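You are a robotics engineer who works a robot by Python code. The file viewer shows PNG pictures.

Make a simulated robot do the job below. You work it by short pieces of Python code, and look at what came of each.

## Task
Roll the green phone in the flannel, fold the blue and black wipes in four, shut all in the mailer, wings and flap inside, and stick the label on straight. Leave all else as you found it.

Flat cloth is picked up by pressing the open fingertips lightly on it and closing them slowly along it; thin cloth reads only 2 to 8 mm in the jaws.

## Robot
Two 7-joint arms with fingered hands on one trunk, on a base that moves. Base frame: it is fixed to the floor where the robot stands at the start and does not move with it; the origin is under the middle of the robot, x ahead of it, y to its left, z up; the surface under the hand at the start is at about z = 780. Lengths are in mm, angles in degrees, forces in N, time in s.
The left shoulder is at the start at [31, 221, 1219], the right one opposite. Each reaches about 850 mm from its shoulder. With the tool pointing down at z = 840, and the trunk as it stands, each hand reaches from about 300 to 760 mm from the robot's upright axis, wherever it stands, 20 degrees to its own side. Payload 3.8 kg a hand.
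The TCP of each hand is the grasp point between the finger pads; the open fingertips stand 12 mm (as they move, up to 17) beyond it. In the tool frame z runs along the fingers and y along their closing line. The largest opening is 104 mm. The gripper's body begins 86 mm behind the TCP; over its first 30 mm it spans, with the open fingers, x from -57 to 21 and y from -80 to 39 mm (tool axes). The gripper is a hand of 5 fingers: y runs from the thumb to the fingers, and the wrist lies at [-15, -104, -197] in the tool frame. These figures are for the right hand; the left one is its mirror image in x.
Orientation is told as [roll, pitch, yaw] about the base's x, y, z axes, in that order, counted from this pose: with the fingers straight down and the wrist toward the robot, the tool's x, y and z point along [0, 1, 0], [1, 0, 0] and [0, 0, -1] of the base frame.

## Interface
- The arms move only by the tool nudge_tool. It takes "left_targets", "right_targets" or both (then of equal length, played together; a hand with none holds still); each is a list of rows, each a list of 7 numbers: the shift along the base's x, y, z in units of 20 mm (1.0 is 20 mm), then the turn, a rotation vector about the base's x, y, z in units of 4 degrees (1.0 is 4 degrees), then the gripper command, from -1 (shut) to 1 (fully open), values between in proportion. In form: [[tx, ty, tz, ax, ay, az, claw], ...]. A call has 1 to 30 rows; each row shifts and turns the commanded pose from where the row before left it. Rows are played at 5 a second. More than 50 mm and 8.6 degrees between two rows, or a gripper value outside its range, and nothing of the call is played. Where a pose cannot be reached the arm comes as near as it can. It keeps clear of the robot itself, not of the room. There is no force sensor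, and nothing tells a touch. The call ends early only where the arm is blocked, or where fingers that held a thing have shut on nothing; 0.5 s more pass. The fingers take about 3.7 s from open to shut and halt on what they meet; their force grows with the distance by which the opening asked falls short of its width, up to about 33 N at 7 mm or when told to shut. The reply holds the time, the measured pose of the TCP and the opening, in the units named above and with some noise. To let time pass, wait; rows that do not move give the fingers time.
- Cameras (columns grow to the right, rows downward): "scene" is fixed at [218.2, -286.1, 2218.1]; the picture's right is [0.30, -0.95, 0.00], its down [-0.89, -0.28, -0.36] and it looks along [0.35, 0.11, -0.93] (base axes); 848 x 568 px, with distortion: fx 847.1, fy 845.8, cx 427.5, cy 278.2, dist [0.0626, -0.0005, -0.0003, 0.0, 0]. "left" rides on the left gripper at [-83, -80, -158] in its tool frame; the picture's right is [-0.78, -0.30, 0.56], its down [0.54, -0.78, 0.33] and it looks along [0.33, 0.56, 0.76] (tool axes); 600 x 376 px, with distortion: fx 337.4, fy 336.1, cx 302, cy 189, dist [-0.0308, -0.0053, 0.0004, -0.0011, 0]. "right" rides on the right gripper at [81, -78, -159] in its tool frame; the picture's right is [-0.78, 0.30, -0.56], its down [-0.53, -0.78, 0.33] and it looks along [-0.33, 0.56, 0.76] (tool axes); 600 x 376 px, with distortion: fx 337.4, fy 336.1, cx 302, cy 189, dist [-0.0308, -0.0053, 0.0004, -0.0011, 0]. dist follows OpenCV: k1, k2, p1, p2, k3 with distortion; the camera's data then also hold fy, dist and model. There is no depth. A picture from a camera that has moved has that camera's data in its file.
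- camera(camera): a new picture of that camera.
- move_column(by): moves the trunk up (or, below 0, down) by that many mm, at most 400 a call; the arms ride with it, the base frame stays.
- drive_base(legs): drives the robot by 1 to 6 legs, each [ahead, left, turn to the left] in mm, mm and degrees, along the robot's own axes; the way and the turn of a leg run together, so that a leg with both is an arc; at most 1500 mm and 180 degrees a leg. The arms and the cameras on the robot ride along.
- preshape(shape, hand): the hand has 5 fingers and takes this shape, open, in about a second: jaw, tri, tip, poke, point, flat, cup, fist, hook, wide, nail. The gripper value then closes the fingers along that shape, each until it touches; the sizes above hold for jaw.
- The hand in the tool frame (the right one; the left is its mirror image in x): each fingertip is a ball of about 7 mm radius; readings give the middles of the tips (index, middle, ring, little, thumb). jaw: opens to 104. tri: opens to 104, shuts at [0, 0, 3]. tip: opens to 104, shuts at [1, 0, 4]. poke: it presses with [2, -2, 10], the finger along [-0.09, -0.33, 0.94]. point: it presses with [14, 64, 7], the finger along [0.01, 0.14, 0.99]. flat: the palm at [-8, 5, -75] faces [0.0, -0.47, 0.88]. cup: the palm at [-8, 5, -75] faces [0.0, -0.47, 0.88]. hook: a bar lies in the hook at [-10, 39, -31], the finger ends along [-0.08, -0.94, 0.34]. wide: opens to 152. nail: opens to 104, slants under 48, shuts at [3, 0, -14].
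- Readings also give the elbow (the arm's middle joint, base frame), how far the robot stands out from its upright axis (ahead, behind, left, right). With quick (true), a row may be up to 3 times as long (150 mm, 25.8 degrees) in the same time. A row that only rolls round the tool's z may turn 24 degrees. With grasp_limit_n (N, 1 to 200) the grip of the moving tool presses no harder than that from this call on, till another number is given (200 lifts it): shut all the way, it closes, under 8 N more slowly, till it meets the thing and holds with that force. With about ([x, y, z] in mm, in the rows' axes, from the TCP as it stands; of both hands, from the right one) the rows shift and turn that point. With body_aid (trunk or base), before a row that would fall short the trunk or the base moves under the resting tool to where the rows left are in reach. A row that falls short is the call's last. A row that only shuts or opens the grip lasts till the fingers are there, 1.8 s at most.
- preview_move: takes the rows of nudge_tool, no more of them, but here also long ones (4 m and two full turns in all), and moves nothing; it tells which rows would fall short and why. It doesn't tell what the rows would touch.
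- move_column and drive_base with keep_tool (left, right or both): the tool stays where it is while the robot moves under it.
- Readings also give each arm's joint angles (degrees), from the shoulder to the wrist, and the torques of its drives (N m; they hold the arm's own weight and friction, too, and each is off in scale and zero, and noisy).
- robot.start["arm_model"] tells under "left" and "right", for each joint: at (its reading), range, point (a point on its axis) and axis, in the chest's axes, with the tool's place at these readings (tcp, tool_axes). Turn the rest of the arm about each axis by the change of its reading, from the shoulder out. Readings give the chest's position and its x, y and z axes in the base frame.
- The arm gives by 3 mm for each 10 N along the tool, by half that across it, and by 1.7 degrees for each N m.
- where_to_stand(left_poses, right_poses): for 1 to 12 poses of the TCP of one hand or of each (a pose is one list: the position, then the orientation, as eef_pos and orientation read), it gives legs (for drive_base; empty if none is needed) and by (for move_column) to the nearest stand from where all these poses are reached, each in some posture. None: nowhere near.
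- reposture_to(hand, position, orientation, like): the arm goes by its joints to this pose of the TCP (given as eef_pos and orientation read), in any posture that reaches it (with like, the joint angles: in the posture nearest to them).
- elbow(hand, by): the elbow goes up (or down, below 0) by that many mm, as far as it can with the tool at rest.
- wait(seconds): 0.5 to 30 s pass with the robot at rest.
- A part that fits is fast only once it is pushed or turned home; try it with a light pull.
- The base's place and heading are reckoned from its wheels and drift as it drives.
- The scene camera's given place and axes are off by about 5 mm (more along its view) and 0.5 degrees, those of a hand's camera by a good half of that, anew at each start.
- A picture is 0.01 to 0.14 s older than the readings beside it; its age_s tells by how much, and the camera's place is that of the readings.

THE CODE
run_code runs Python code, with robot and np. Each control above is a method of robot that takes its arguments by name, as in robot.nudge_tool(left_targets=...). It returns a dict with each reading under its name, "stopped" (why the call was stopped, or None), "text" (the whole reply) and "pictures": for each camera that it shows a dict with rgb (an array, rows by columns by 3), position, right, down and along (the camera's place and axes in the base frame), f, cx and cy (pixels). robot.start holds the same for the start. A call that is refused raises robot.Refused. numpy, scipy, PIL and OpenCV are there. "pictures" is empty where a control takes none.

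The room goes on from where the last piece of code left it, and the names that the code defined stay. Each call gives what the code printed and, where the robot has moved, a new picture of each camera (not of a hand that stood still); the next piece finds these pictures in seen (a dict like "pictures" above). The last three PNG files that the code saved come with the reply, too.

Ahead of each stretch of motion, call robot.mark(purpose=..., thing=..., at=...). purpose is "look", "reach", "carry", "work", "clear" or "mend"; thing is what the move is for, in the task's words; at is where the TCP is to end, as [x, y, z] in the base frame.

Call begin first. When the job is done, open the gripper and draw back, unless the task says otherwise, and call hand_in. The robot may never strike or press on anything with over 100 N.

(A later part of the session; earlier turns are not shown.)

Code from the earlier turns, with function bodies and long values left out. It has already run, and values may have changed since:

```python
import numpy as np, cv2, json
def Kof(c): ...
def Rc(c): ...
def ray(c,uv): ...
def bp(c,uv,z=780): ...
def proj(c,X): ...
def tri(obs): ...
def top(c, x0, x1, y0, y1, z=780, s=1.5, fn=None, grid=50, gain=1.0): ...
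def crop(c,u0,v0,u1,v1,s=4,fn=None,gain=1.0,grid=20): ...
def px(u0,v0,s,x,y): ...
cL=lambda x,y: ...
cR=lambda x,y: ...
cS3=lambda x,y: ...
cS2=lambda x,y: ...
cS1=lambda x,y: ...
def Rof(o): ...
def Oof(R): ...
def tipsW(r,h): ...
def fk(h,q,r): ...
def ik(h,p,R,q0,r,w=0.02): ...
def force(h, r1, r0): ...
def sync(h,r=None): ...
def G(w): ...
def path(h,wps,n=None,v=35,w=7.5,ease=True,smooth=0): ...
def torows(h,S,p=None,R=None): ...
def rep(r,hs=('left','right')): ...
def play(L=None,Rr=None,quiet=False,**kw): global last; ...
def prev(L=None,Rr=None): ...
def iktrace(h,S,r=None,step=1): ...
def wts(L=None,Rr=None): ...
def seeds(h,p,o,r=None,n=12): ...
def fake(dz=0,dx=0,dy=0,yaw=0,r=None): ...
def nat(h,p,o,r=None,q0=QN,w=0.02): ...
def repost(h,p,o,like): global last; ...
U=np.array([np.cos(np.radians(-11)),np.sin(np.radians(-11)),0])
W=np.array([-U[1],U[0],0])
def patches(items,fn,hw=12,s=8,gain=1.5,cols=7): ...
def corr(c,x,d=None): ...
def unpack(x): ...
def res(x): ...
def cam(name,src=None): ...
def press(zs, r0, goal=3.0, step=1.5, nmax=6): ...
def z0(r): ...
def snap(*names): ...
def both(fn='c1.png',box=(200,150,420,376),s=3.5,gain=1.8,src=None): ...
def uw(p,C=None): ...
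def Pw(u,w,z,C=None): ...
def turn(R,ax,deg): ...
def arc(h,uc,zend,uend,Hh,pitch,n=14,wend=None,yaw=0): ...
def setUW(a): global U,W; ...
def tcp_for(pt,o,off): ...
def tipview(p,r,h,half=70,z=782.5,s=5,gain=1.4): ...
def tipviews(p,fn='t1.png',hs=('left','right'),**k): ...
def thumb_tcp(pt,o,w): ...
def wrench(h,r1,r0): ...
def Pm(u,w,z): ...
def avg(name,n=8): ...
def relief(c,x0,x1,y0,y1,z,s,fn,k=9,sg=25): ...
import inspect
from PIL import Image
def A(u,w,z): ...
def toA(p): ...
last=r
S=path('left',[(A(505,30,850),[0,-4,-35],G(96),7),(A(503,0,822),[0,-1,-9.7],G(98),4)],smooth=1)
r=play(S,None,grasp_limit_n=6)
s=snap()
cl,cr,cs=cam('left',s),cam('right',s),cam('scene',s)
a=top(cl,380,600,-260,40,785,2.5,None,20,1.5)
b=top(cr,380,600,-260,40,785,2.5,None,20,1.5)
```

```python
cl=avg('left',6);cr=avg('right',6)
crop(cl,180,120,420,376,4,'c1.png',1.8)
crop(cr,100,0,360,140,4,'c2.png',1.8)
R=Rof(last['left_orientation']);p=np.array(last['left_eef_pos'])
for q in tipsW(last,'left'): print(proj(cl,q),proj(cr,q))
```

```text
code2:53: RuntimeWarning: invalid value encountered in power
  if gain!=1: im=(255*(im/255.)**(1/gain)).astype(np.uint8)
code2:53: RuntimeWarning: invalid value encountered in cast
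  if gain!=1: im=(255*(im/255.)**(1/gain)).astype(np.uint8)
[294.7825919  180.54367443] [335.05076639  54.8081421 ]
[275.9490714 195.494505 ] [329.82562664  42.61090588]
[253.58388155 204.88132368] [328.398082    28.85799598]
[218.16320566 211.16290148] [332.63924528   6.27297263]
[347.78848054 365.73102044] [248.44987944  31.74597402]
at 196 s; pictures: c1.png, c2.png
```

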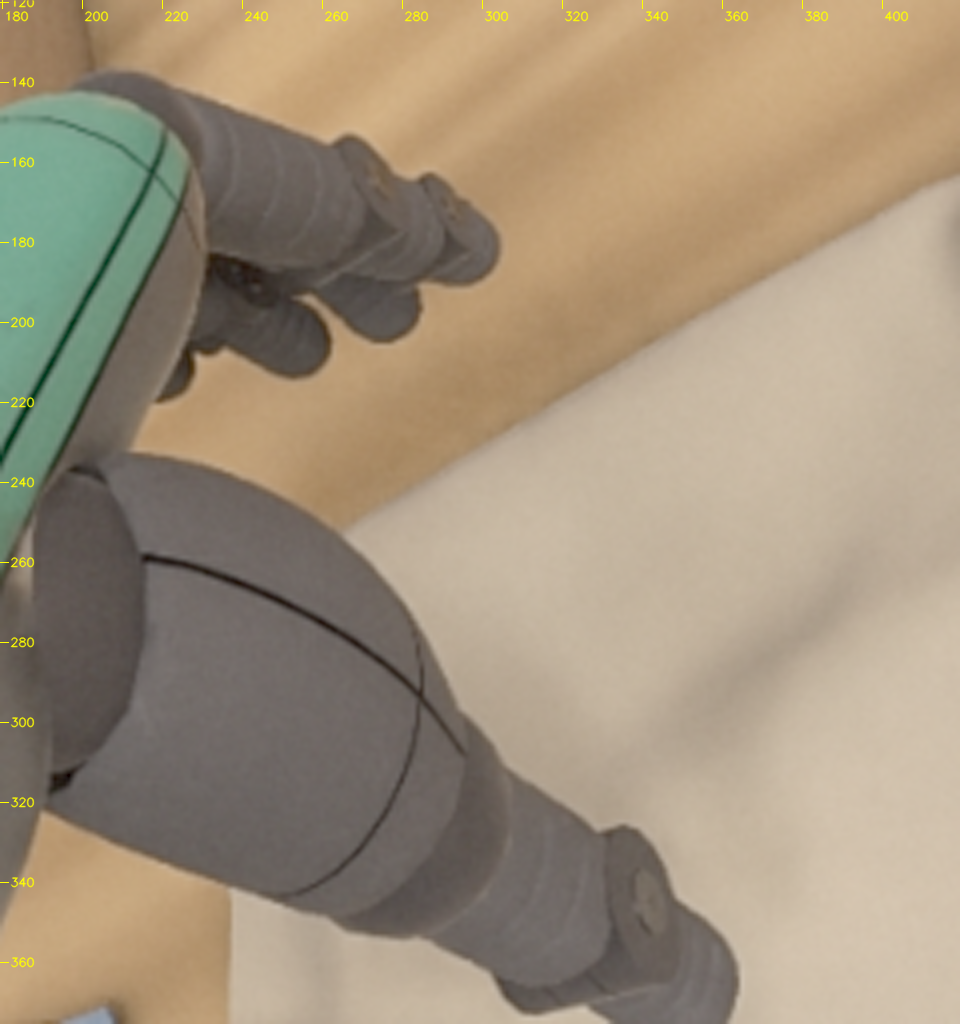

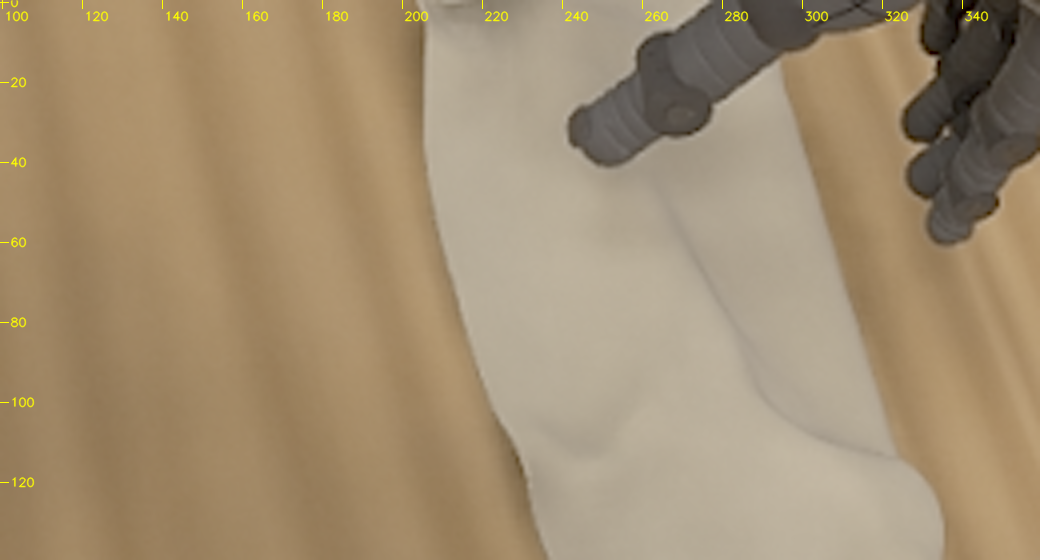

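```python
def ray(c,uv):
    a=bp(c,uv,700.);a=np.array(a,float).ravel()
    if len(a)==2:a=np.array([*a,700.])
    o=np.array(c['position'],float);d=a-o;return o,d/np.linalg.norm(d)
def intool(c,uv,x,h='left',r=None):
    r=r or last;R=Rof(r[h+'_orientation']);p=np.array(r[h+'_eef_pos'])
    o,d=ray(c,uv);o=R.T@(o-p);d=R.T@d;t=(x-o[0])/d[0];return (o+t*d).round(1)
def totool(q,h='left',r=None):
    r=r or last;return (Rof(r[h+'_orientation']).T@(np.array(q)-np.array(r[h+'_eef_pos']))).round(1)
for nm,a,b in [('thumb IP disc',(341,345),(269,28)),('thumb tip',(348,366),(251,33)),('idx DIP disc',(292,170),(345,51)),('idx PIP disc',(273,163),(353,37)),('idx tip',(295,181),(336,55))]:
    t=tri([(cl,a),(cr,b)]); q=t[0] if isinstance(t,tuple) else t
    print(nm,totool(q))
print(intool(cl,(330,356),0),intool(cl,(348,366),0),intool(cl,(341,345),-9))
print(intool(cl,(292,170),-14),intool(cl,(273,163),-15),intool(cl,(295,181),-6))
print(last['left_fingertips'])
```

```text
Traceback (most recent call last):
  File "code76", line 2, in ray
    a=bp(c,uv,700.);a=np.array(a,float).ravel()
  File "code2", line 10, in bp
    d=ray(c,uv); o=np.array(c['position'],float)
  File "code76", line 2, in ray
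    a=bp(c,uv,700.);a=np.array(a,float).ravel()
  File "code2", line 10, in bp
    d=ray(c,uv); o=np.array(c['position'],float)
RecursionError: maximum recursion depth exceeded
at 196 s; pictures: none, as the robot has not moved
```

```python
import linecache,re
src2=''.join(linecache.getlines('code2'))
print(src2[:2500])
m=re.search(r'def ray\(.*?\n(?=def )',src2,re.S);exec(m.group(0))
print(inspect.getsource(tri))
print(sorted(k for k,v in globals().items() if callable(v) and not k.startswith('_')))
```

```text
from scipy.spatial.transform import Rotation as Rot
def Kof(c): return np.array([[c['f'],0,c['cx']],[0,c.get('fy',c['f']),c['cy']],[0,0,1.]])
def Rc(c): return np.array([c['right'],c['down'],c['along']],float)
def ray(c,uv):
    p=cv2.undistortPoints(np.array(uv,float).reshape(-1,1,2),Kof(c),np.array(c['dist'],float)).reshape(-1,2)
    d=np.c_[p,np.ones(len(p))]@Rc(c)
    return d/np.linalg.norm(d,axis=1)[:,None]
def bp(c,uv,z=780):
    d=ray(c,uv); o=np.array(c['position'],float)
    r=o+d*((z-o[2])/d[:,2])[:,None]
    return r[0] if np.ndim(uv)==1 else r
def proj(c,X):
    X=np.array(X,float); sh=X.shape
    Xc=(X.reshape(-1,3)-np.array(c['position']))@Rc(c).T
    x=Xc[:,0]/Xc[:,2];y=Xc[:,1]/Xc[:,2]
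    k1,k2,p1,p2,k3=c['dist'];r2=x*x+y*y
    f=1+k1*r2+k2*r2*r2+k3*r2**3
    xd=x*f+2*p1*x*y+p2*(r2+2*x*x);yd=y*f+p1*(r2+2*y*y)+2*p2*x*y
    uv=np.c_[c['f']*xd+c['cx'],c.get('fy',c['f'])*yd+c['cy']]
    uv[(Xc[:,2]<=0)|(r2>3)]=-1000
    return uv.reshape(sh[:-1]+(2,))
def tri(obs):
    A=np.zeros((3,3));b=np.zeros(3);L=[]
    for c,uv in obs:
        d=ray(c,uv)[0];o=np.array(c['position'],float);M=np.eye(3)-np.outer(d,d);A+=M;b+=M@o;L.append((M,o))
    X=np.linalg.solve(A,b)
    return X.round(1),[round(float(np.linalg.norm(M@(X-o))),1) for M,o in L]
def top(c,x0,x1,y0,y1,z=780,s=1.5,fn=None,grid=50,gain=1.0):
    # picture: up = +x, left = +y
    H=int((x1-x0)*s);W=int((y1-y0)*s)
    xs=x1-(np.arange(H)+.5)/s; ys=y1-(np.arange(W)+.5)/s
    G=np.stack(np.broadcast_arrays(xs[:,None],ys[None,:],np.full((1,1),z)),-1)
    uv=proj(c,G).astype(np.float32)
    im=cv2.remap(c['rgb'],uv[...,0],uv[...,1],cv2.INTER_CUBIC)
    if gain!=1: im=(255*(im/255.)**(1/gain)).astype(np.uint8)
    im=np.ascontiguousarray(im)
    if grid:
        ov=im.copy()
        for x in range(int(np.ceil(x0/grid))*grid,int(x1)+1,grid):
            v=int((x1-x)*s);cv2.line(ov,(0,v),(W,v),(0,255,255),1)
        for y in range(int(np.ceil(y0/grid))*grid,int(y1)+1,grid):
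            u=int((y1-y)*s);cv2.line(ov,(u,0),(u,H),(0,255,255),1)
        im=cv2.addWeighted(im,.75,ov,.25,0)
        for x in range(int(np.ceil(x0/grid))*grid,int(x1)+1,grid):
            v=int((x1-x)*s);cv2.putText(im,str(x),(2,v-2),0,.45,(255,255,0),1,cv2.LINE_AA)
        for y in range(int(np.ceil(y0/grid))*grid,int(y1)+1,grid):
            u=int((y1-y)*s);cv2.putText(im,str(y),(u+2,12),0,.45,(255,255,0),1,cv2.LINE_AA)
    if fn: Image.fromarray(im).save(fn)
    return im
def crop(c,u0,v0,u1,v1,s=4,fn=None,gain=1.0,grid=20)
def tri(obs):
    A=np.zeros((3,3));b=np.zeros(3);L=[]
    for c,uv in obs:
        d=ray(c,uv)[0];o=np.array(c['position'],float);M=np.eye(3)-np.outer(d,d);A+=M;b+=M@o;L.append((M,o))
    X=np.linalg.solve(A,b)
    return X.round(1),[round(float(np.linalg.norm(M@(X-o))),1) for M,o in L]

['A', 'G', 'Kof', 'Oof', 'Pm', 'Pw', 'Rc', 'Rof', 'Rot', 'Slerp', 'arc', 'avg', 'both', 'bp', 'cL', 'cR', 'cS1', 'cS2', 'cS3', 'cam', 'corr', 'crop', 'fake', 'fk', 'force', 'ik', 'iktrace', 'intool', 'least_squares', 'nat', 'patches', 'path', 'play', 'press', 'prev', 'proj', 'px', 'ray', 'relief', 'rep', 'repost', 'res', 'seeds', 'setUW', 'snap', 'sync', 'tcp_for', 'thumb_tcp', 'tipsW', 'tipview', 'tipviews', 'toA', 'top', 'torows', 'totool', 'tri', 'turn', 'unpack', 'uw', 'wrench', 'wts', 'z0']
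at 196 s; pictures: none, as the robot has not moved
```

```python
def intool(c,uv,x,h='left',r=None):
    r=r or last;R=Rof(r[h+'_orientation']);p=np.array(r[h+'_eef_pos'])
    o=R.T@(np.array(c['position'])-p);d=R.T@ray(c,uv)[0];t=(x-o[0])/d[0];return (o+t*d).round(1)
def totool(q,h='left',r=None):
    r=r or last;return (Rof(r[h+'_orientation']).T@(np.array(q)-np.array(r[h+'_eef_pos']))).round(1)
for nm,a,b in [('thumb IP disc',(341,345),(269,28)),('thumb tip',(348,366),(251,33)),('idx DIP disc',(292,170),(345,51)),('idx PIP disc',(273,163),(353,37)),('idx tip',(295,181),(336,55))]:
    t=tri([(cl,a),(cr,b)]); print(nm,totool(t[0]),t[1])
print(intool(cl,(330,356),0),intool(cl,(348,366),0),intool(cl,(341,345),-9))
print(intool(cl,(292,170),-14),intool(cl,(273,163),-15),intool(cl,(295,181),-6))
print(last['left_fingertips'])
```

```text
thumb IP disc [-12.5 -50.7 -20.9] [0.9, 0.9]
thumb tip [ -2.5 -57.1  -0.9] [1.1, 1.1]
idx DIP disc [-16.3  49.8 -15. ] [1.0, 1.0]
idx PIP disc [-16.6  43.2 -36.3] [0.4, 0.4]
idx tip [-7.3 55.3  2.8] [0.7, 0.7]
[  0.  -52.  -11.9] [  0.  -57.3   2.1] [ -9.  -50.3 -15.6]
[-14.   52.2 -11. ] [-15.   45.2 -33.7] [-6.  56.4  5. ]
[[-6.4, 56.1, 4.0], [10.7, 55.0, 4.2], [27.5, 56.4, 0.3], [43.1, 54.3, -18.3], [-0.1, -57.2, 1.7]]
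at 196 s; pictures: none, as the robot has not moved
```

```python
for w_ in (0,80,160):
  for pit in (-50,-65,-90):
    P=[*A(265,w_,788).round(1),0,pit,-9.7]
    print(w_,pit,wts([P]))
for pit in (-50,-65,-90):
    for back,dz in ((0,0),(100,0),(150,0),(150,-100),(200,-100)):
        print(back,dz,end=' ');nat('left',A(265,0,788).round(),[0,pit,-9.7],fake(dz,-back*.988,back*.155))
print(last['stands out'])
```

```text
0 -50 ([], -100.0)
0 -65 ([[-75.0, 0.0, 0.0]], -100.0)
0 -90 ([[-150.0, -75.0, 0.0]], -100.0)
80 -50 ([], -100.0)
80 -65 ([[0.0, -75.0, 0.0]], -100.0)
80 -90 ([[0.0, -150.0, 0.0]], -100.0)
160 -50 ([], -100.0)
160 -65 ([], -100.0)
160 -90 ([[0.0, -75.0, 0.0]], -100.0)
0 0 left [261. -45. 788.] [0, -50, -9.7] [35.0, 17.0, -115.0, 98.0, -59.0, -105.0, 110.0] 0.0 0.0 elbow [174. 281. 967.] wrist [ 48.   7. 835.]
100 0 left [261. -45. 788.] [0, -50, -9.7] [41.0, 18.0, -107.0, 92.0, -52.0, -93.0, 113.0] 0.0 0.0 elbow [103. 294. 985.] wrist [ 48.   7. 835.]
150 0 left [261. -45. 788.] [0, -50, -9.7] [44.0, 17.0, -105.0, 87.0, -50.0, -87.0, 115.0] 0.0 0.0 elbow [ 67. 294. 994.] wrist [ 48.   7. 835.]
150 -100 left [261. -45. 788.] [0, -50, -9.7] [48.0, 24.0, -97.0, 107.0, -46.0, -89.0, 100.0] 0.0 0.0 elbow [ 81. 325. 913.] wrist [ 48.   7. 835.]
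200 -100 left [261. -45. 788.] [0, -50, -9.7] [50.0, 22.0, -94.0, 100.0, -43.0, -83.0, 101.0] 0.0 0.0 elbow [ 42. 324. 922.] wrist [ 48.   7. 835.]
0 0 left [261. -45. 788.] [0, -65, -9.7] [34.0, 12.0, -120.0, 84.0, -69.0, -112.0, 116.0] 0.0 0.0 elbow [164. 254. 959.] wrist [ 44.   7. 777.]
100 0 left [261. -45. 788.] [0, -65, -9.7] [42.0, 11.0, -116.0, 78.0, -60.0, -102.0, 123.0] 0.0 0.0 elbow [101. 260. 981.] wrist [ 44.   7. 777.]
150 0 left [261. -45. 788.] [0, -65, -9.7] [45.0, 9.0, -114.0, 72.0, -57.0, -97.0, 126.0] 0.0 0.0 elbow [ 64. 258. 990.] wrist [ 44.   7. 777.]
150 -100 left [261. -45. 788.] [0, -65, -9.7] [49.0, 20.0, -106.0, 96.0, -60.0, -96.0, 110.0] 0.0 0.0 elbow [ 85. 305. 912.] wrist [ 44.   7. 777.]
200 -100 left [261. -45. 788.] [0, -65, -9.7] [52.0, 18.0, -104.0, 90.0, -56.0, -90.0, 113.0] 0.0 0.0 elbow [ 47. 303. 922.] wrist [ 44.   7. 777.]
0 0 left [261. -45. 788.] [0, -90, -9.7] [16.0, 3.0, -98.0, 50.0, -105.0, -112.0, 129.0] 0.0 0.0 elbow [ 82. 220. 931.] wrist [ 69.   3. 684.]
100 0 left [261. -45. 788.] [0, -90, -9.7] [31.0, -5.0, -116.0, 36.0, -76.0, -112.0, 140.0] 0.0 0.0 elbow [ 40. 186. 956.] wrist [ 69.   3. 684.]
150 0 left [261. -45. 788.] [0, -90, -9.7] [32.0, -17.0, -135.0, 12.0, -50.0, -106.0, 154.0] 1.3 0.2 elbow [-29. 143. 967.] wrist [ 68.   4. 685.]
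150 -100 left [261. -45. 788.] [0, -90, -9.7] [51.0, 7.0, -120.0, 70.0, -70.0, -112.0, 124.0] 0.0 0.0 elbow [ 83. 244. 908.] wrist [ 69.   3. 684.]
200 -100 left [261. -45. 788.] [0, -90, -9.7] [54.0, 4.0, -120.0, 61.0, -64.0, -108.0, 131.0] 0.0 0.0 elbow [ 41. 233. 917.] wrist [ 69.   3. 684.]
[620.0, 360.0, 330.0, 570.0]
at 196 s; pictures: scene
```

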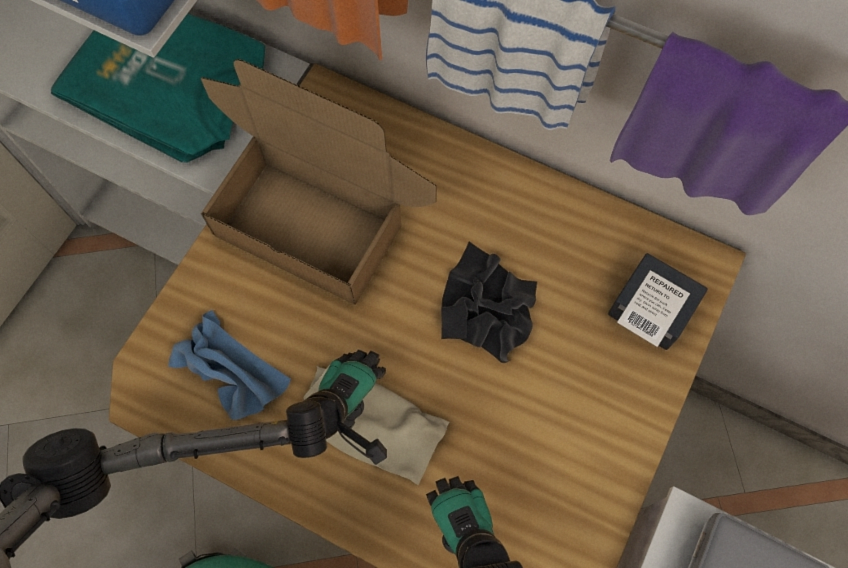

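```python
robot.mark(purpose='reach',thing='green phone rolled in the flannel',at=A(503,0,792).round().tolist())
r=robot.drive_base(legs=[[-85,0,0]],keep_tool='both');last=r
print(r['stopped'],r['robot x, y, heading'],r['t']);rep(r)
if not r['stopped']:
    r=robot.move_column(by=-100,keep_tool='both');last=r
    print(r['stopped'],r['chest position'],r['chest axes'],r['t']);rep(r)
    r=robot.preshape(shape='tri',hand='left');last=r
    print(r['left_fingertips'],r['left_gripper_width'],r['t'])
sync('left');sync('right')
print(wts([[*A(265,0,788).round(1),0,-65,-9.7]]))
```

```text
None [-120.1, 41.4, -9.0] 198.0
left [497.9, -85.1, 821.9] [-0.1, -0.9, -9.7] w 97.6 err [ 2.1 -0.3 -0.1] q [57, 2, -62, 55, 16, -61, 52]
right [347.7, -279.5, 878.9] [-0.1, -0.1, 40.1] w 43.8 err [ 2.9 -0.7 -0.5] q [73, 66, -87, 96, 95, -40, -26]
None [-95.6, 36.4, 1118.1] [[0.9715, -0.1517, -0.1822], [0.1543, 0.988, 0.0001], [0.18, -0.0282, 0.9833]] 199.9
left [497.7, -85.2, 822.8] [-0.2, -1.0, -9.5] w 97.6 err [ 1.9 -0.4  0.8] q [65, 8, -57, 77, 19, -80, 52]
right [347.1, -279.4, 880.0] [-0.1, -0.2, 40.0] w 43.8 err [ 2.3 -0.6  0.6] q [86, 75, -79, 110, 96, -52, -18]
[[-9.5, 57.5, 3.6], [9.1, 59.7, 4.2], [25.1, -6.8, -53.1], [36.6, -8.9, -58.6], [0.1, -58.2, 2.4]] 98.1 200.8
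([], 0.0)
at 201 s; pictures: scene
```

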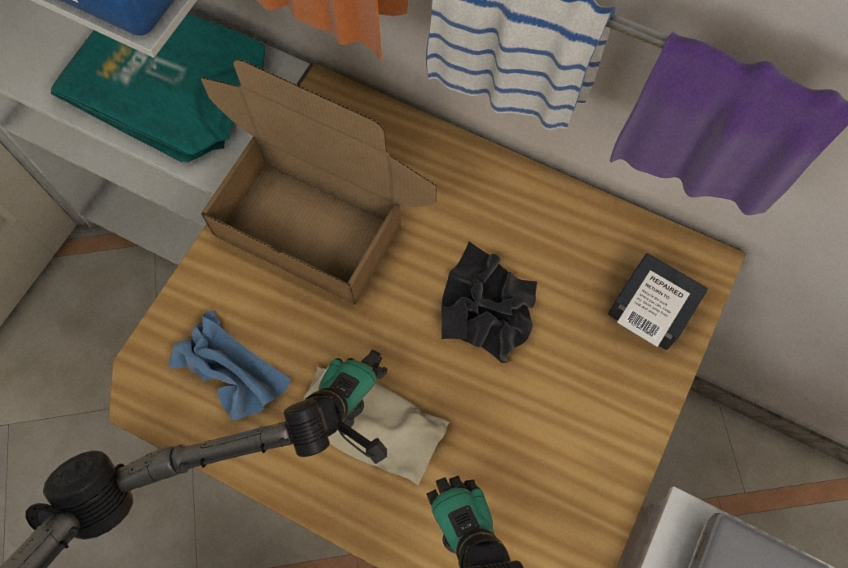

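```python
def topA(c,u0,u1,w0,w1,z,s=2.5,fn=None,grid=20,gain=1.5):
    # top view in the table's axes (up=+u, left=+w)
    M=np.array([U,W,[0,0,1.]])
    d=dict(c);d['position']=M@np.array(c['position']);
    for k in('right','down','along'): d[k]=M@np.array(c[k])
    d['rgb']=np.clip(c['rgb'],0,255).astype(np.uint8)
    return top(d,u0,u1,w0,w1,z,s,fn,grid,gain)
cl=avg('left',4);cr=avg('right',4);cs=avg('scene',3)
a=topA(cl,400,580,-170,120,787,3);b=topA(cr,400,580,-170,120,787,3)
Image.fromarray(np.vstack([a,b])).save('t1.png')
a=topA(cr,240,340,-170,120,781.3,3);b=topA(cs,240,340,-170,120,781.3,3)
Image.fromarray(np.vstack([a,b])).save('t2.png')
Image.fromarray(np.vstack([cl['rgb'],cr['rgb']]).astype(np.uint8)).save('c1.png')
print([toA(q) for q in tipsW(last,'left')])
```

```text
[array([562.5,  -9.3, 820.2]), array([564.7,   9.3, 819.6]), array([497.1,  25.1, 875.7]), array([494.9,  36.6, 881.2]), array([ 4.468e+02, -1.000e-01,  8.194e+02])]
at 201 s; pictures: t1.png, t2.png, c1.png
```

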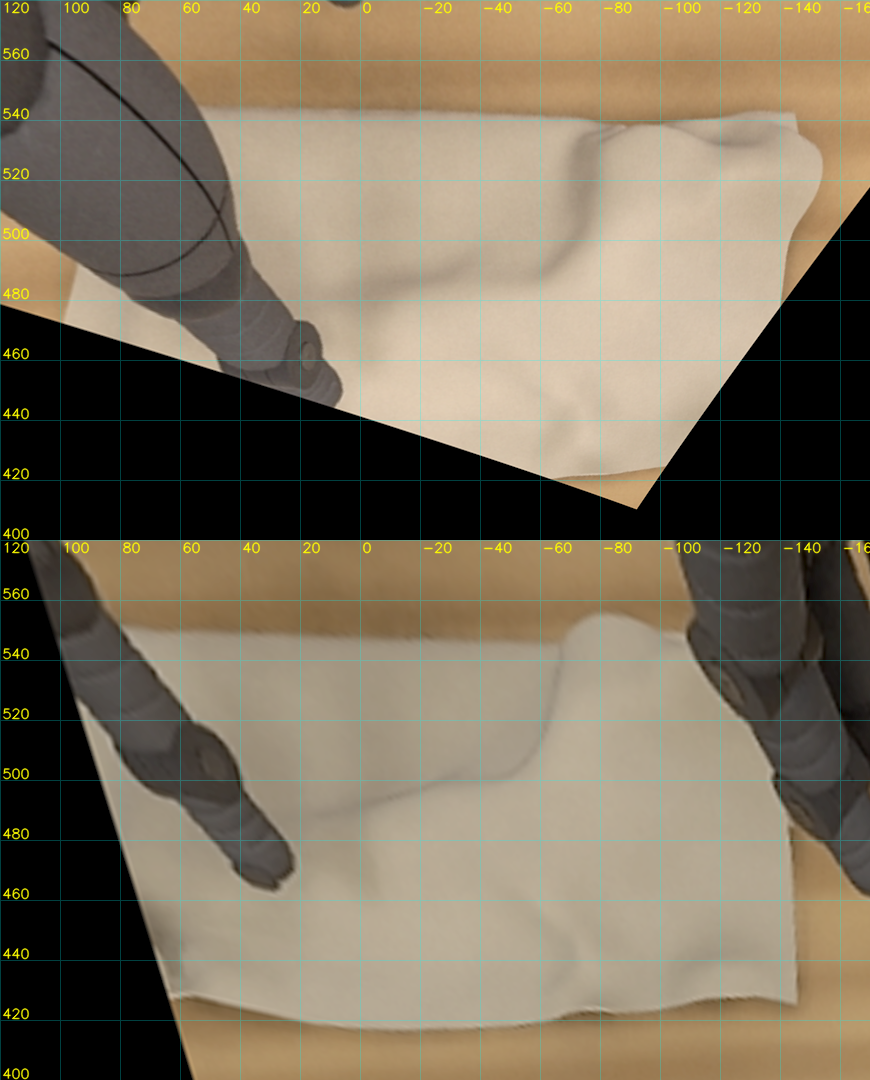

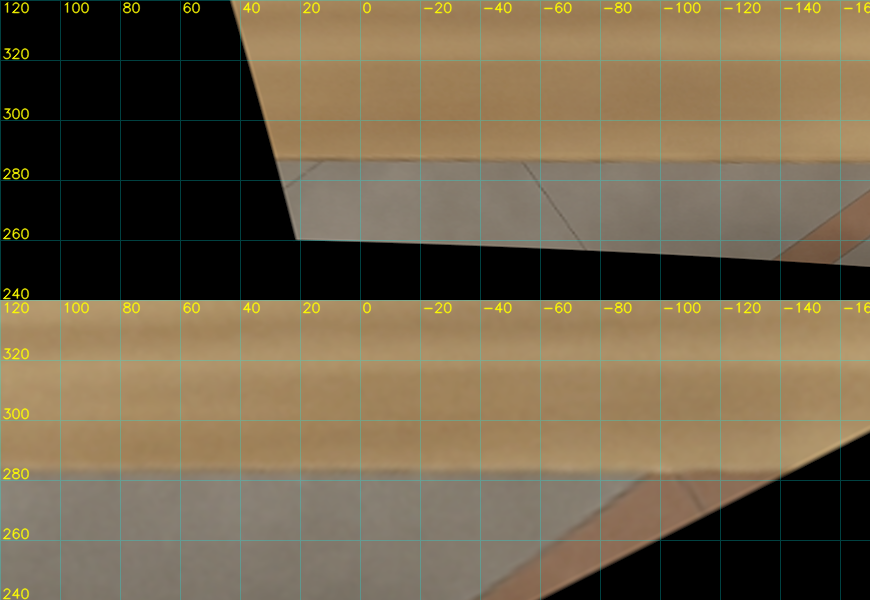

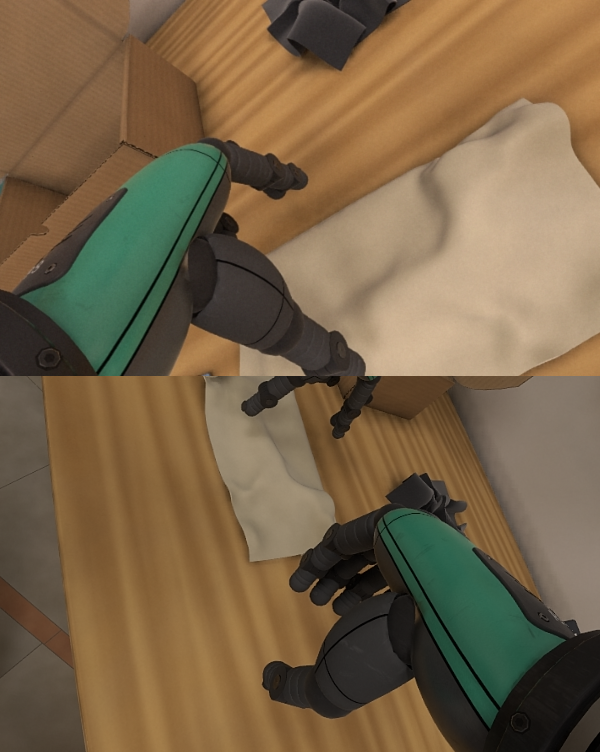

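```python
S=path('left',[(A(503.5,0,806),[0,-0.5,-9.7],G(91),2),(A(503.5,0,798),None,None,2)])
r0=play(S);r0['left_z0']=798
r=press({'left':794.5},r0,goal=2.0,step=1.5,nmax=4)
print([toA(q) for q in tipsW(last,'left')],last['left_gripper_width'])
```

```text
left [496.3, -85.1, 797.7] [0.0, -0.5, -9.9] w 93.0 err [-0.  -0.3 -0.3] q [64, 7, -58, 75, 18, -78, 52]
left 794.5 e -0.1 F [ 1.1 -0.1 -0.6]
left 793.0 e -0.3 F [-0.6  0.9 -0.5]
left 791.5 e 0.0 F [-1.   1.8  1.1]
left 790.0 e 0.1 F [-0.8  1.   0.8]
[array([553.1,  -8.2, 784.4]), array([555.1,   8.9, 786.8]), array([496.8,  25.5, 844.6]), array([494.2,  36.2, 851.4]), array([449.3,   0.8, 786.1])] 92.4
at 205 s; pictures: scene, left
```

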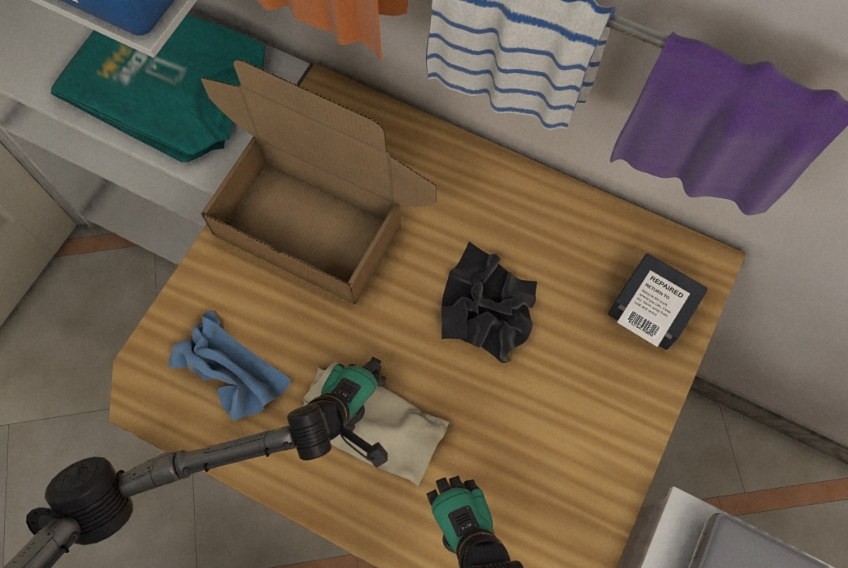

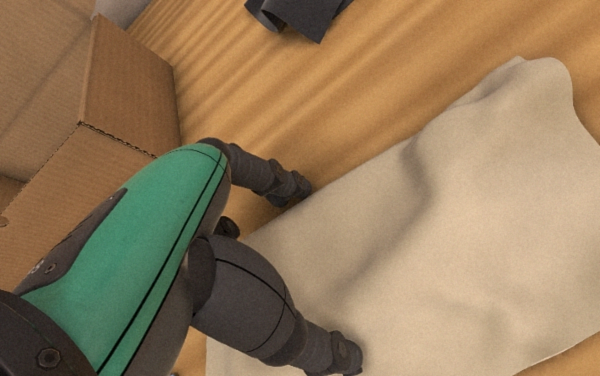

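```python
cl=avg('left',5);cr=avg('right',5)
def crp(c,*a,**k):
    d=dict(c);d['rgb']=np.clip(c['rgb'],0,255).astype(np.uint8);return crop(d,*a,**k)
crp(cl,220,140,420,376,4,'c1.png',1.6)
crp(cr,200,10,380,130,5,'c2.png',1.8)
for q in tipsW(last,'left')[[0,1,4]]: print(proj(cl,q).round(1),proj(cr,q).round(1))
```

```text
[301.6 187.4] [312.8  73.1]
[278.9 197.6] [311.2  60.4]
[346.2 359.1] [235.3  53. ]
at 205 s; pictures: c1.png, c2.png
```

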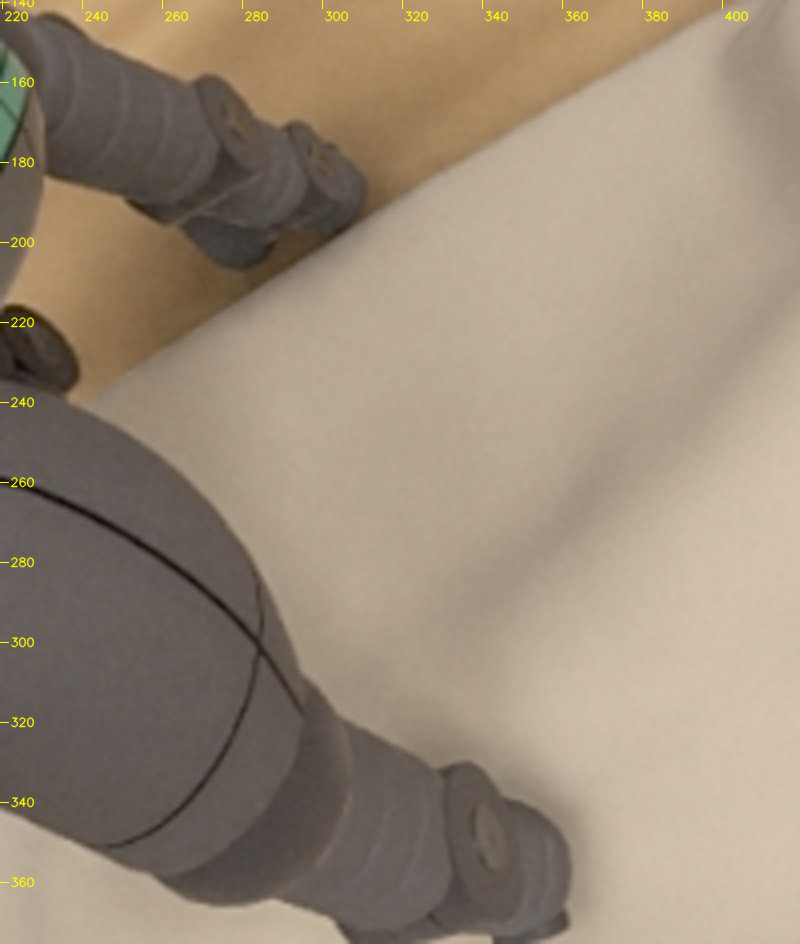

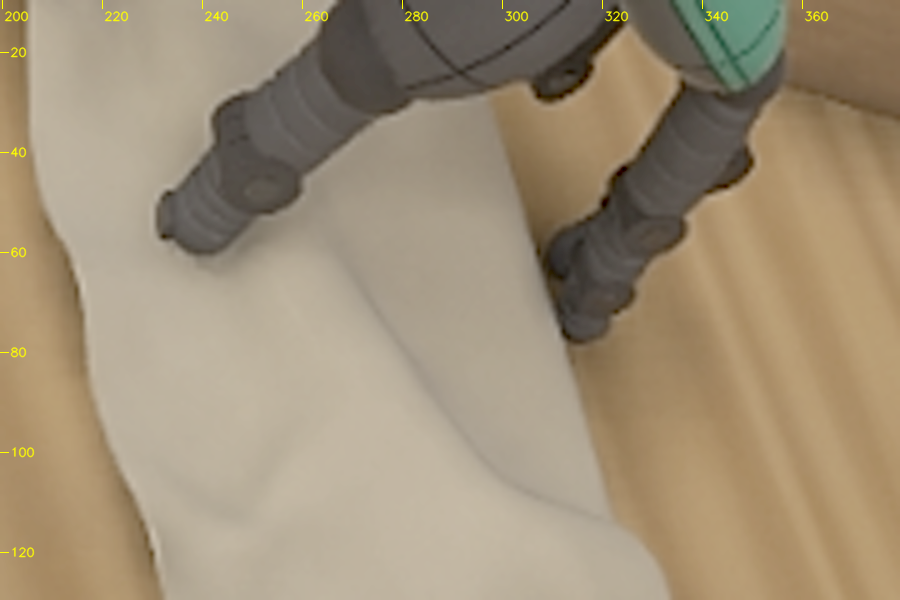

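```python
print(tri([(cl,(302,187)),(cr,(316.5,73))]),tri([(cl,(346,356)),(cr,(240,54))]))
r=press({'left':788.5},r0,goal=2.0,step=1.5,nmax=1)
S=path('left',[(A(503.5,0,789),None,G(66),7),(None,None,None,2)])
r=play(S,grasp_limit_n=6)
print([toA(q) for q in tipsW(last,'left')],last['left_gripper_width'],force('left',r,r0))
cl=avg('left',3);cr=avg('right',3)
crp(cl,220,140,420,376,4,'c1.png',1.6)
crp(cr,200,10,380,130,5,'c2.png',1.8)
```

```text
(array([ 539.2, -105.2,  792. ]), [1.9, 1.9]) (array([443.2, -79.3, 791.9]), [1.0, 1.0])
left 788.5 e 1.1 F [-0.7  1.1  2.6]
left [496.0, -84.3, 790.1] [0.0, -0.3, -9.9] w 86.0 err [-0.3  0.5  1.1] q [63, 7, -58, 74, 18, -77, 52]
[array([552.3,  -7.8, 784.5]), array([548.7,   9.2, 786.3]), array([498.8,  26. , 856.1]), array([497.7,  37.1, 860.2]), array([4.566e+02, 5.000e-01, 7.860e+02])] 86.0 [-1.51690638e+00  1.50616917e-03  3.31336012e+00]
at 212 s; pictures: scene, left, c1.png, c2.png
```

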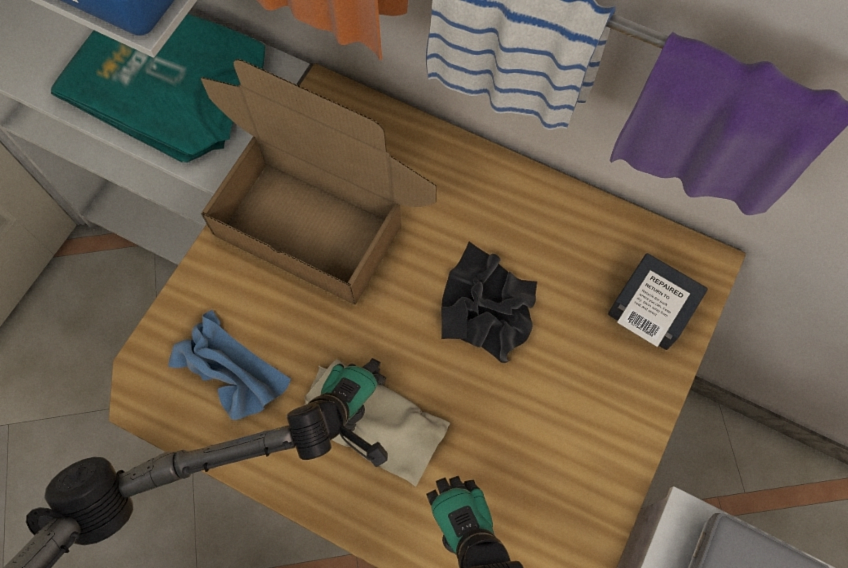

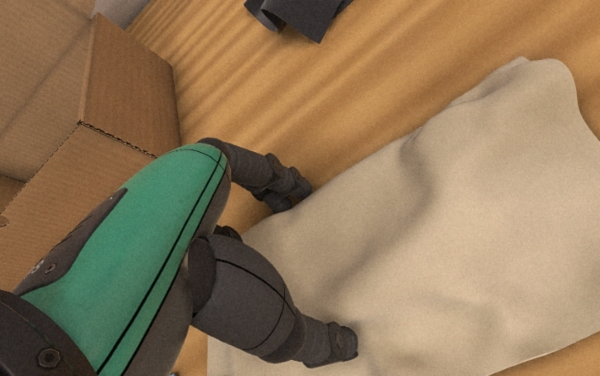

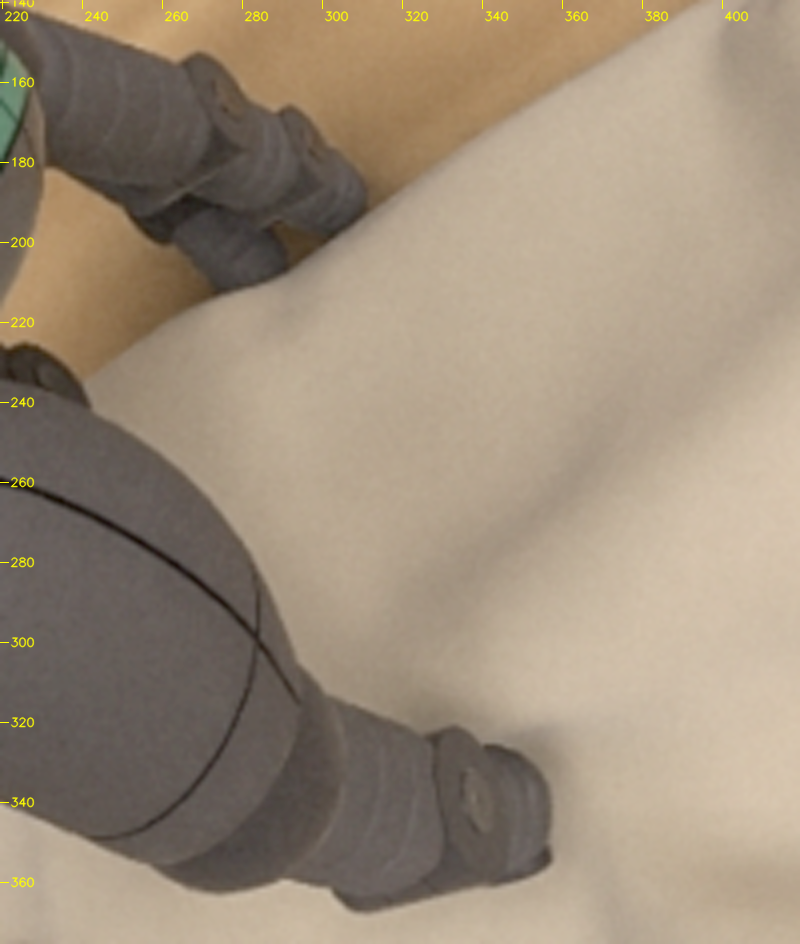

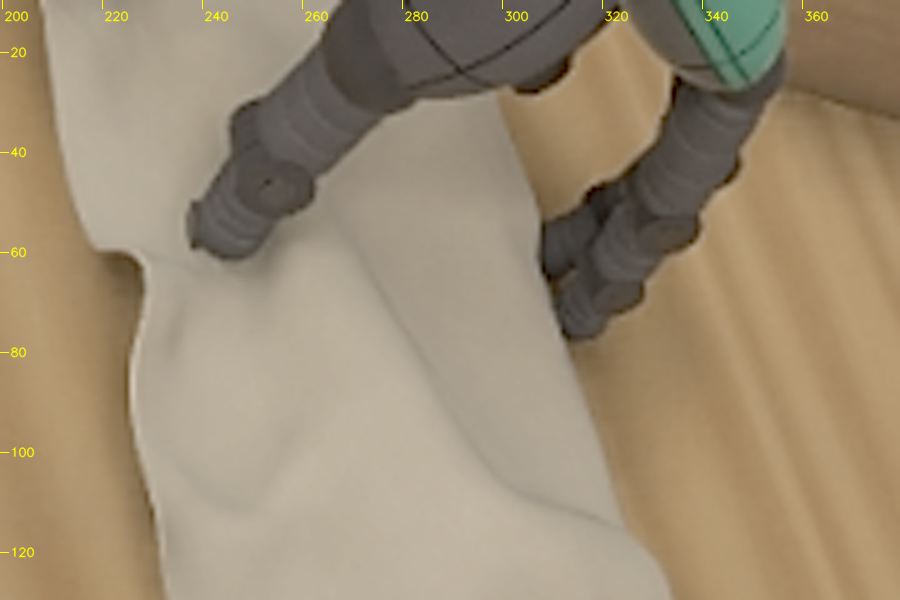

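```python
S=path('left',[(A(503.5,0,790.7),None,G(64),2),(None,None,None,3)])
r=play(S,grasp_limit_n=8)
print([toA(q) for q in tipsW(last,'left')],last['left_gripper_width'],force('left',r,r0))
cl=avg('left',3);cr=avg('right',3)
crp(cl,220,140,420,376,4,'c1.png',1.6)
crp(cr,200,10,380,130,5,'c2.png',1.8)
```

```text
left [496.8, -84.0, 790.4] [0.0, -0.4, -9.9] w 82.5 err [ 0.5  0.8 -0.3] q [63, 7, -58, 74, 18, -77, 52]
[array([551.3,  -7.1, 785.7]), array([550. ,   9.4, 786.5]), array([499.4,  26.4, 856.4]), array([498.3,  37.5, 860.5]), array([459.6,   0.8, 785.7])] 82.5 [-0.22152497 -0.1954161   0.44735325]
at 215 s; pictures: scene, left, c1.png, c2.png
```

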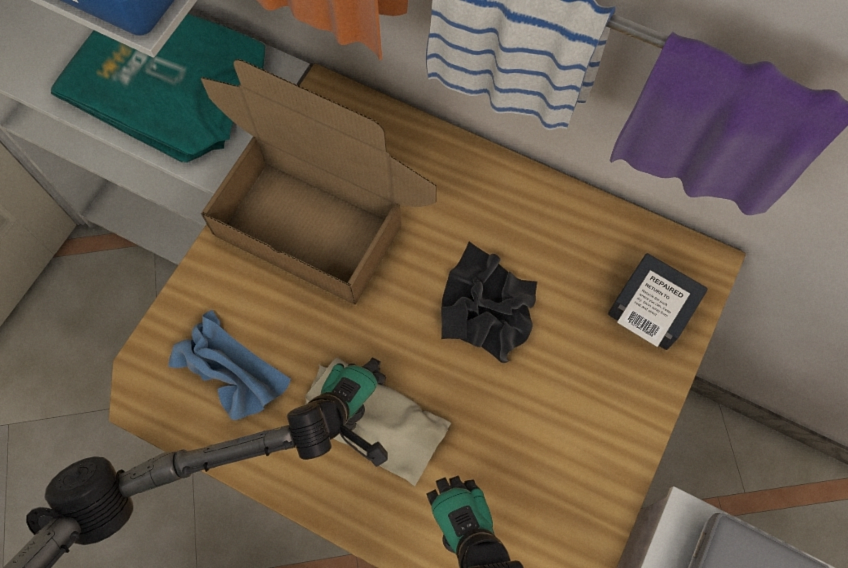

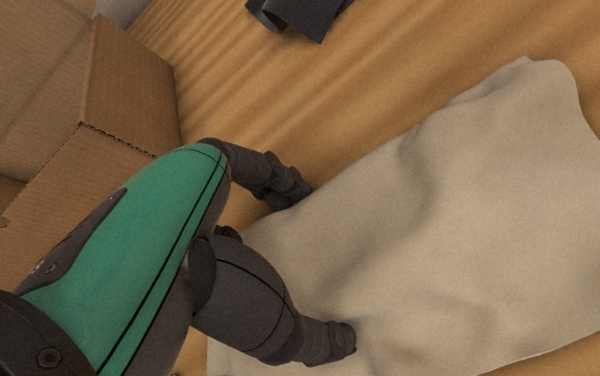

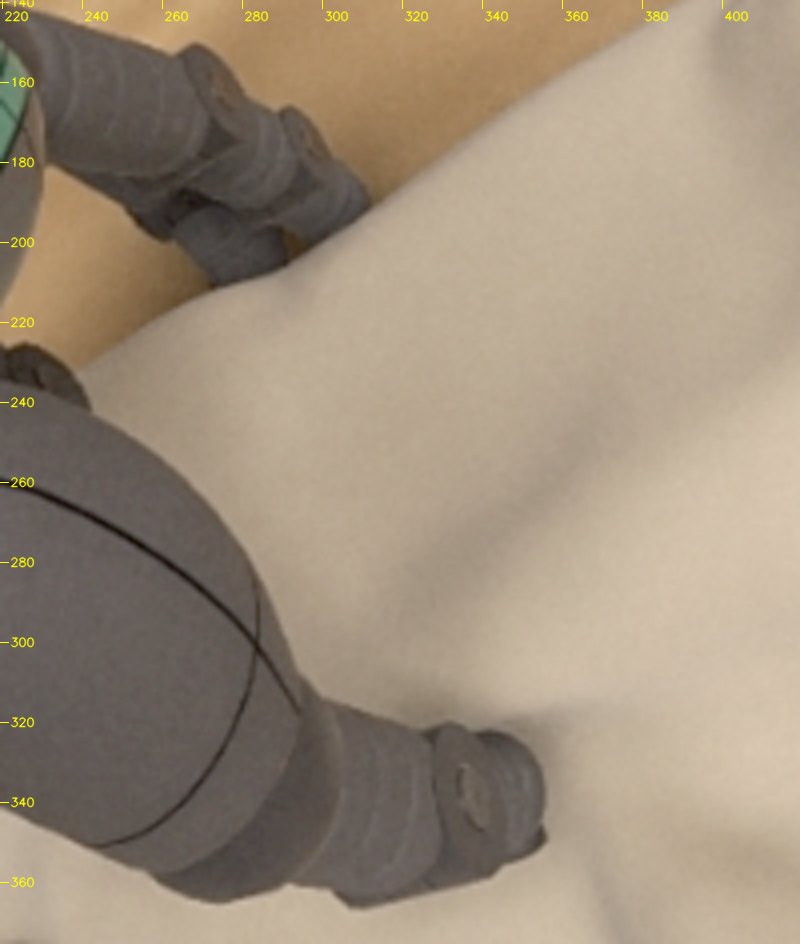

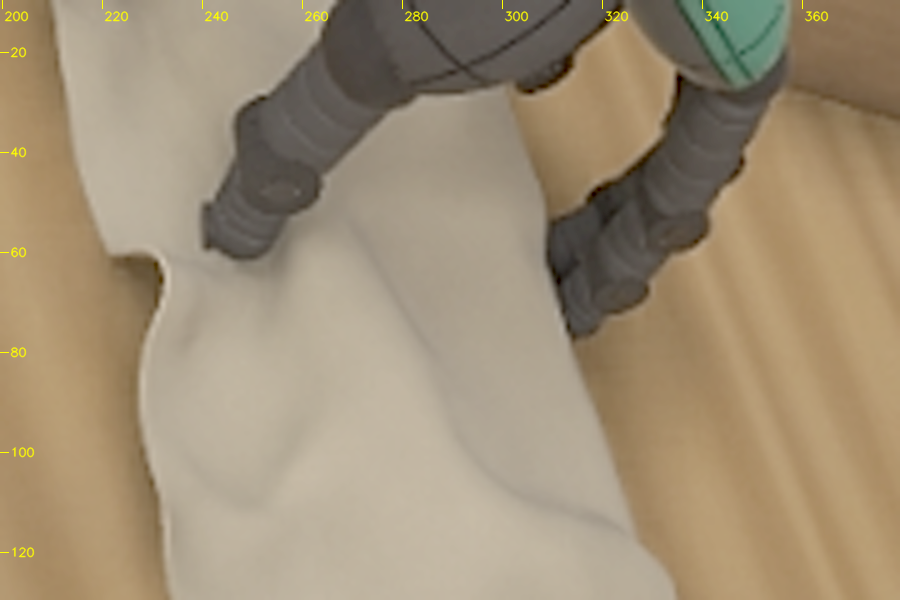

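```python
for nm,a,b in [('thumb IP disc',(337,337),(255.5,47)),('thumb tip',(343,335),(247.5,54.5)),('idx DIP disc',(296,174),(324,68)),('idx PIP disc',(273,162),(335,56)),('idx tip',(303,189),(315.5,72))]:
    t=tri([(cl,a),(cr,b)]); print(nm,totool(t[0]),t[1])
print(last['left_fingertips'])
print(intool(cl,(337,337),-10),intool(cl,(343,335),0),intool(cl,(296,174),-17),intool(cl,(303,189),-8))
S=path('left',[(A(490,0,790.7),None,None,2),(A(400,0,791),None,None,6),(A(335,0,791.3),None,None,5)])
iktrace('left',S,step=3);prev(S)
```

```text
thumb IP disc [-12.5 -47.9 -23.1] [0.2, 0.2]
thumb tip [ -4.9 -44.3  -1.9] [0.1, 0.1]
idx DIP disc [-18.4  44.1 -16.8] [0.9, 0.9]
idx PIP disc [-17.8  43.3 -38. ] [1.3, 1.3]
idx tip [-13.1  43.8  -2. ] [1.6, 1.6]
[[-7.8, 47.4, 5.0], [8.7, 46.1, 4.2], [25.5, -4.1, -66.0], [36.6, -5.2, -70.1], [-0.3, -44.3, 4.4]]
[-10.  -47.2 -18.6] [  0.  -42.4   8.2] [-17.   45.2 -14.4] [-8.  49.5  7.8]
0 [490. -84. 791.] [ -0.  -1. -10.] [ 62.   8. -58.  76.  17. -78.  53.] 0.0 0.0 elbow [216. 227. 944.]
3 [453. -78. 791.] [ -0.  -1. -10.] [ 59.  11. -59.  87.  15. -82.  56.] 0.0 0.0 elbow [206. 245. 930.]
6 [409. -70. 791.] [ -0.  -1. -10.] [ 55.  15. -60.  97.  13. -88.  60.] 0.0 0.0 elbow [194. 264. 916.]
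9 [369. -63. 791.] [ -0.  -1. -10.] [ 52.  17. -62. 106.  11. -92.  63.] 0.0 0.0 elbow [183. 278. 906.]
12 [330. -56. 791.] [ -0.  -1. -10.] [ 49.  19. -64. 113.   9. -96.  66.] 0.0 0.0 elbow [172. 288. 897.]
every row is in reach
left fingertips at the last pose, as now bent (base frame): [[375.0, -72.0, 787.0], [377.0, -55.0, 788.0], [330.0, -31.0, 857.0], [330.0, -18.0, 861.0], [287.0, -48.0, 787.0]]
at 215 s; pictures: scene
```

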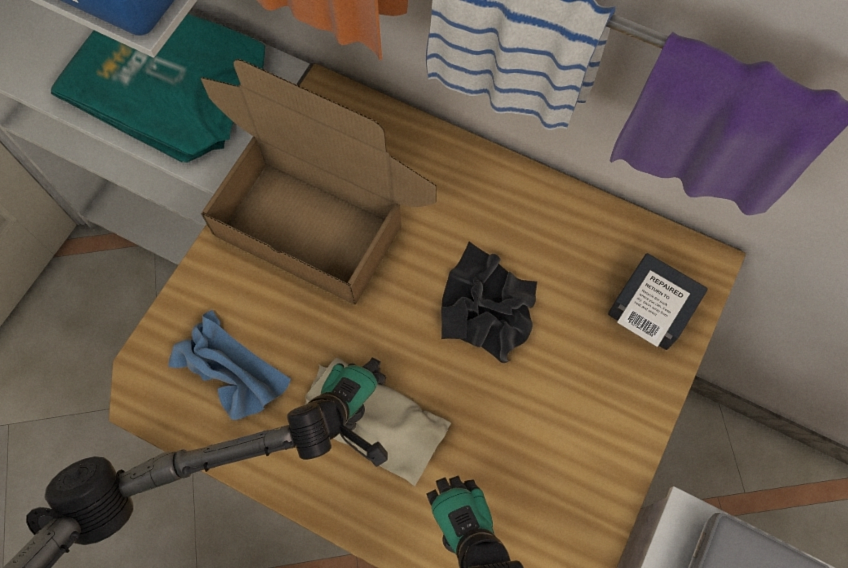

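```python
robot.mark(purpose='carry',thing='green phone rolled in the flannel',at=A(293,0,791).round().tolist())
S=path('left',[(A(498,0,790.7),None,None,1),(A(487,0,790.7),None,None,1),(A(400,0,791),None,None,6),(A(340,0,791.2),None,None,4),(A(332,0,791.2),None,None,1)])
r=play(S)
print([toA(q) for q in tipsW(last,'left')],last['left_gripper_width'],force('left',r,r0))
cl=avg('left',3);cr=avg('right',3);cs=avg('scene',2)
a=topA(cl,230,420,-170,120,787,3);b=topA(cr,230,420,-170,120,787,3)
Image.fromarray(np.vstack([a,b])).save('t1.png')
crp(cr,0,0,260,200,4,'c2.png',1.8)
```

```text
left [327.2, -55.6, 792.6] [-0.3, -0.5, -9.6] w 81.2 err [-0.1  0.3  1.4] q [49, 19, -64, 114, 10, -97, 66]
[array([379.3,  -7.4, 788.1]), array([378.7,   9.2, 789. ]), array([327.2,  26.2, 858.4]), array([326. ,  37.3, 862.5]), array([2.889e+02, 3.000e-01, 7.883e+02])] 81.2 [ 7.071743   -2.8914872   8.14900932]
at 219 s; pictures: scene, left, t1.png, c2.png
```

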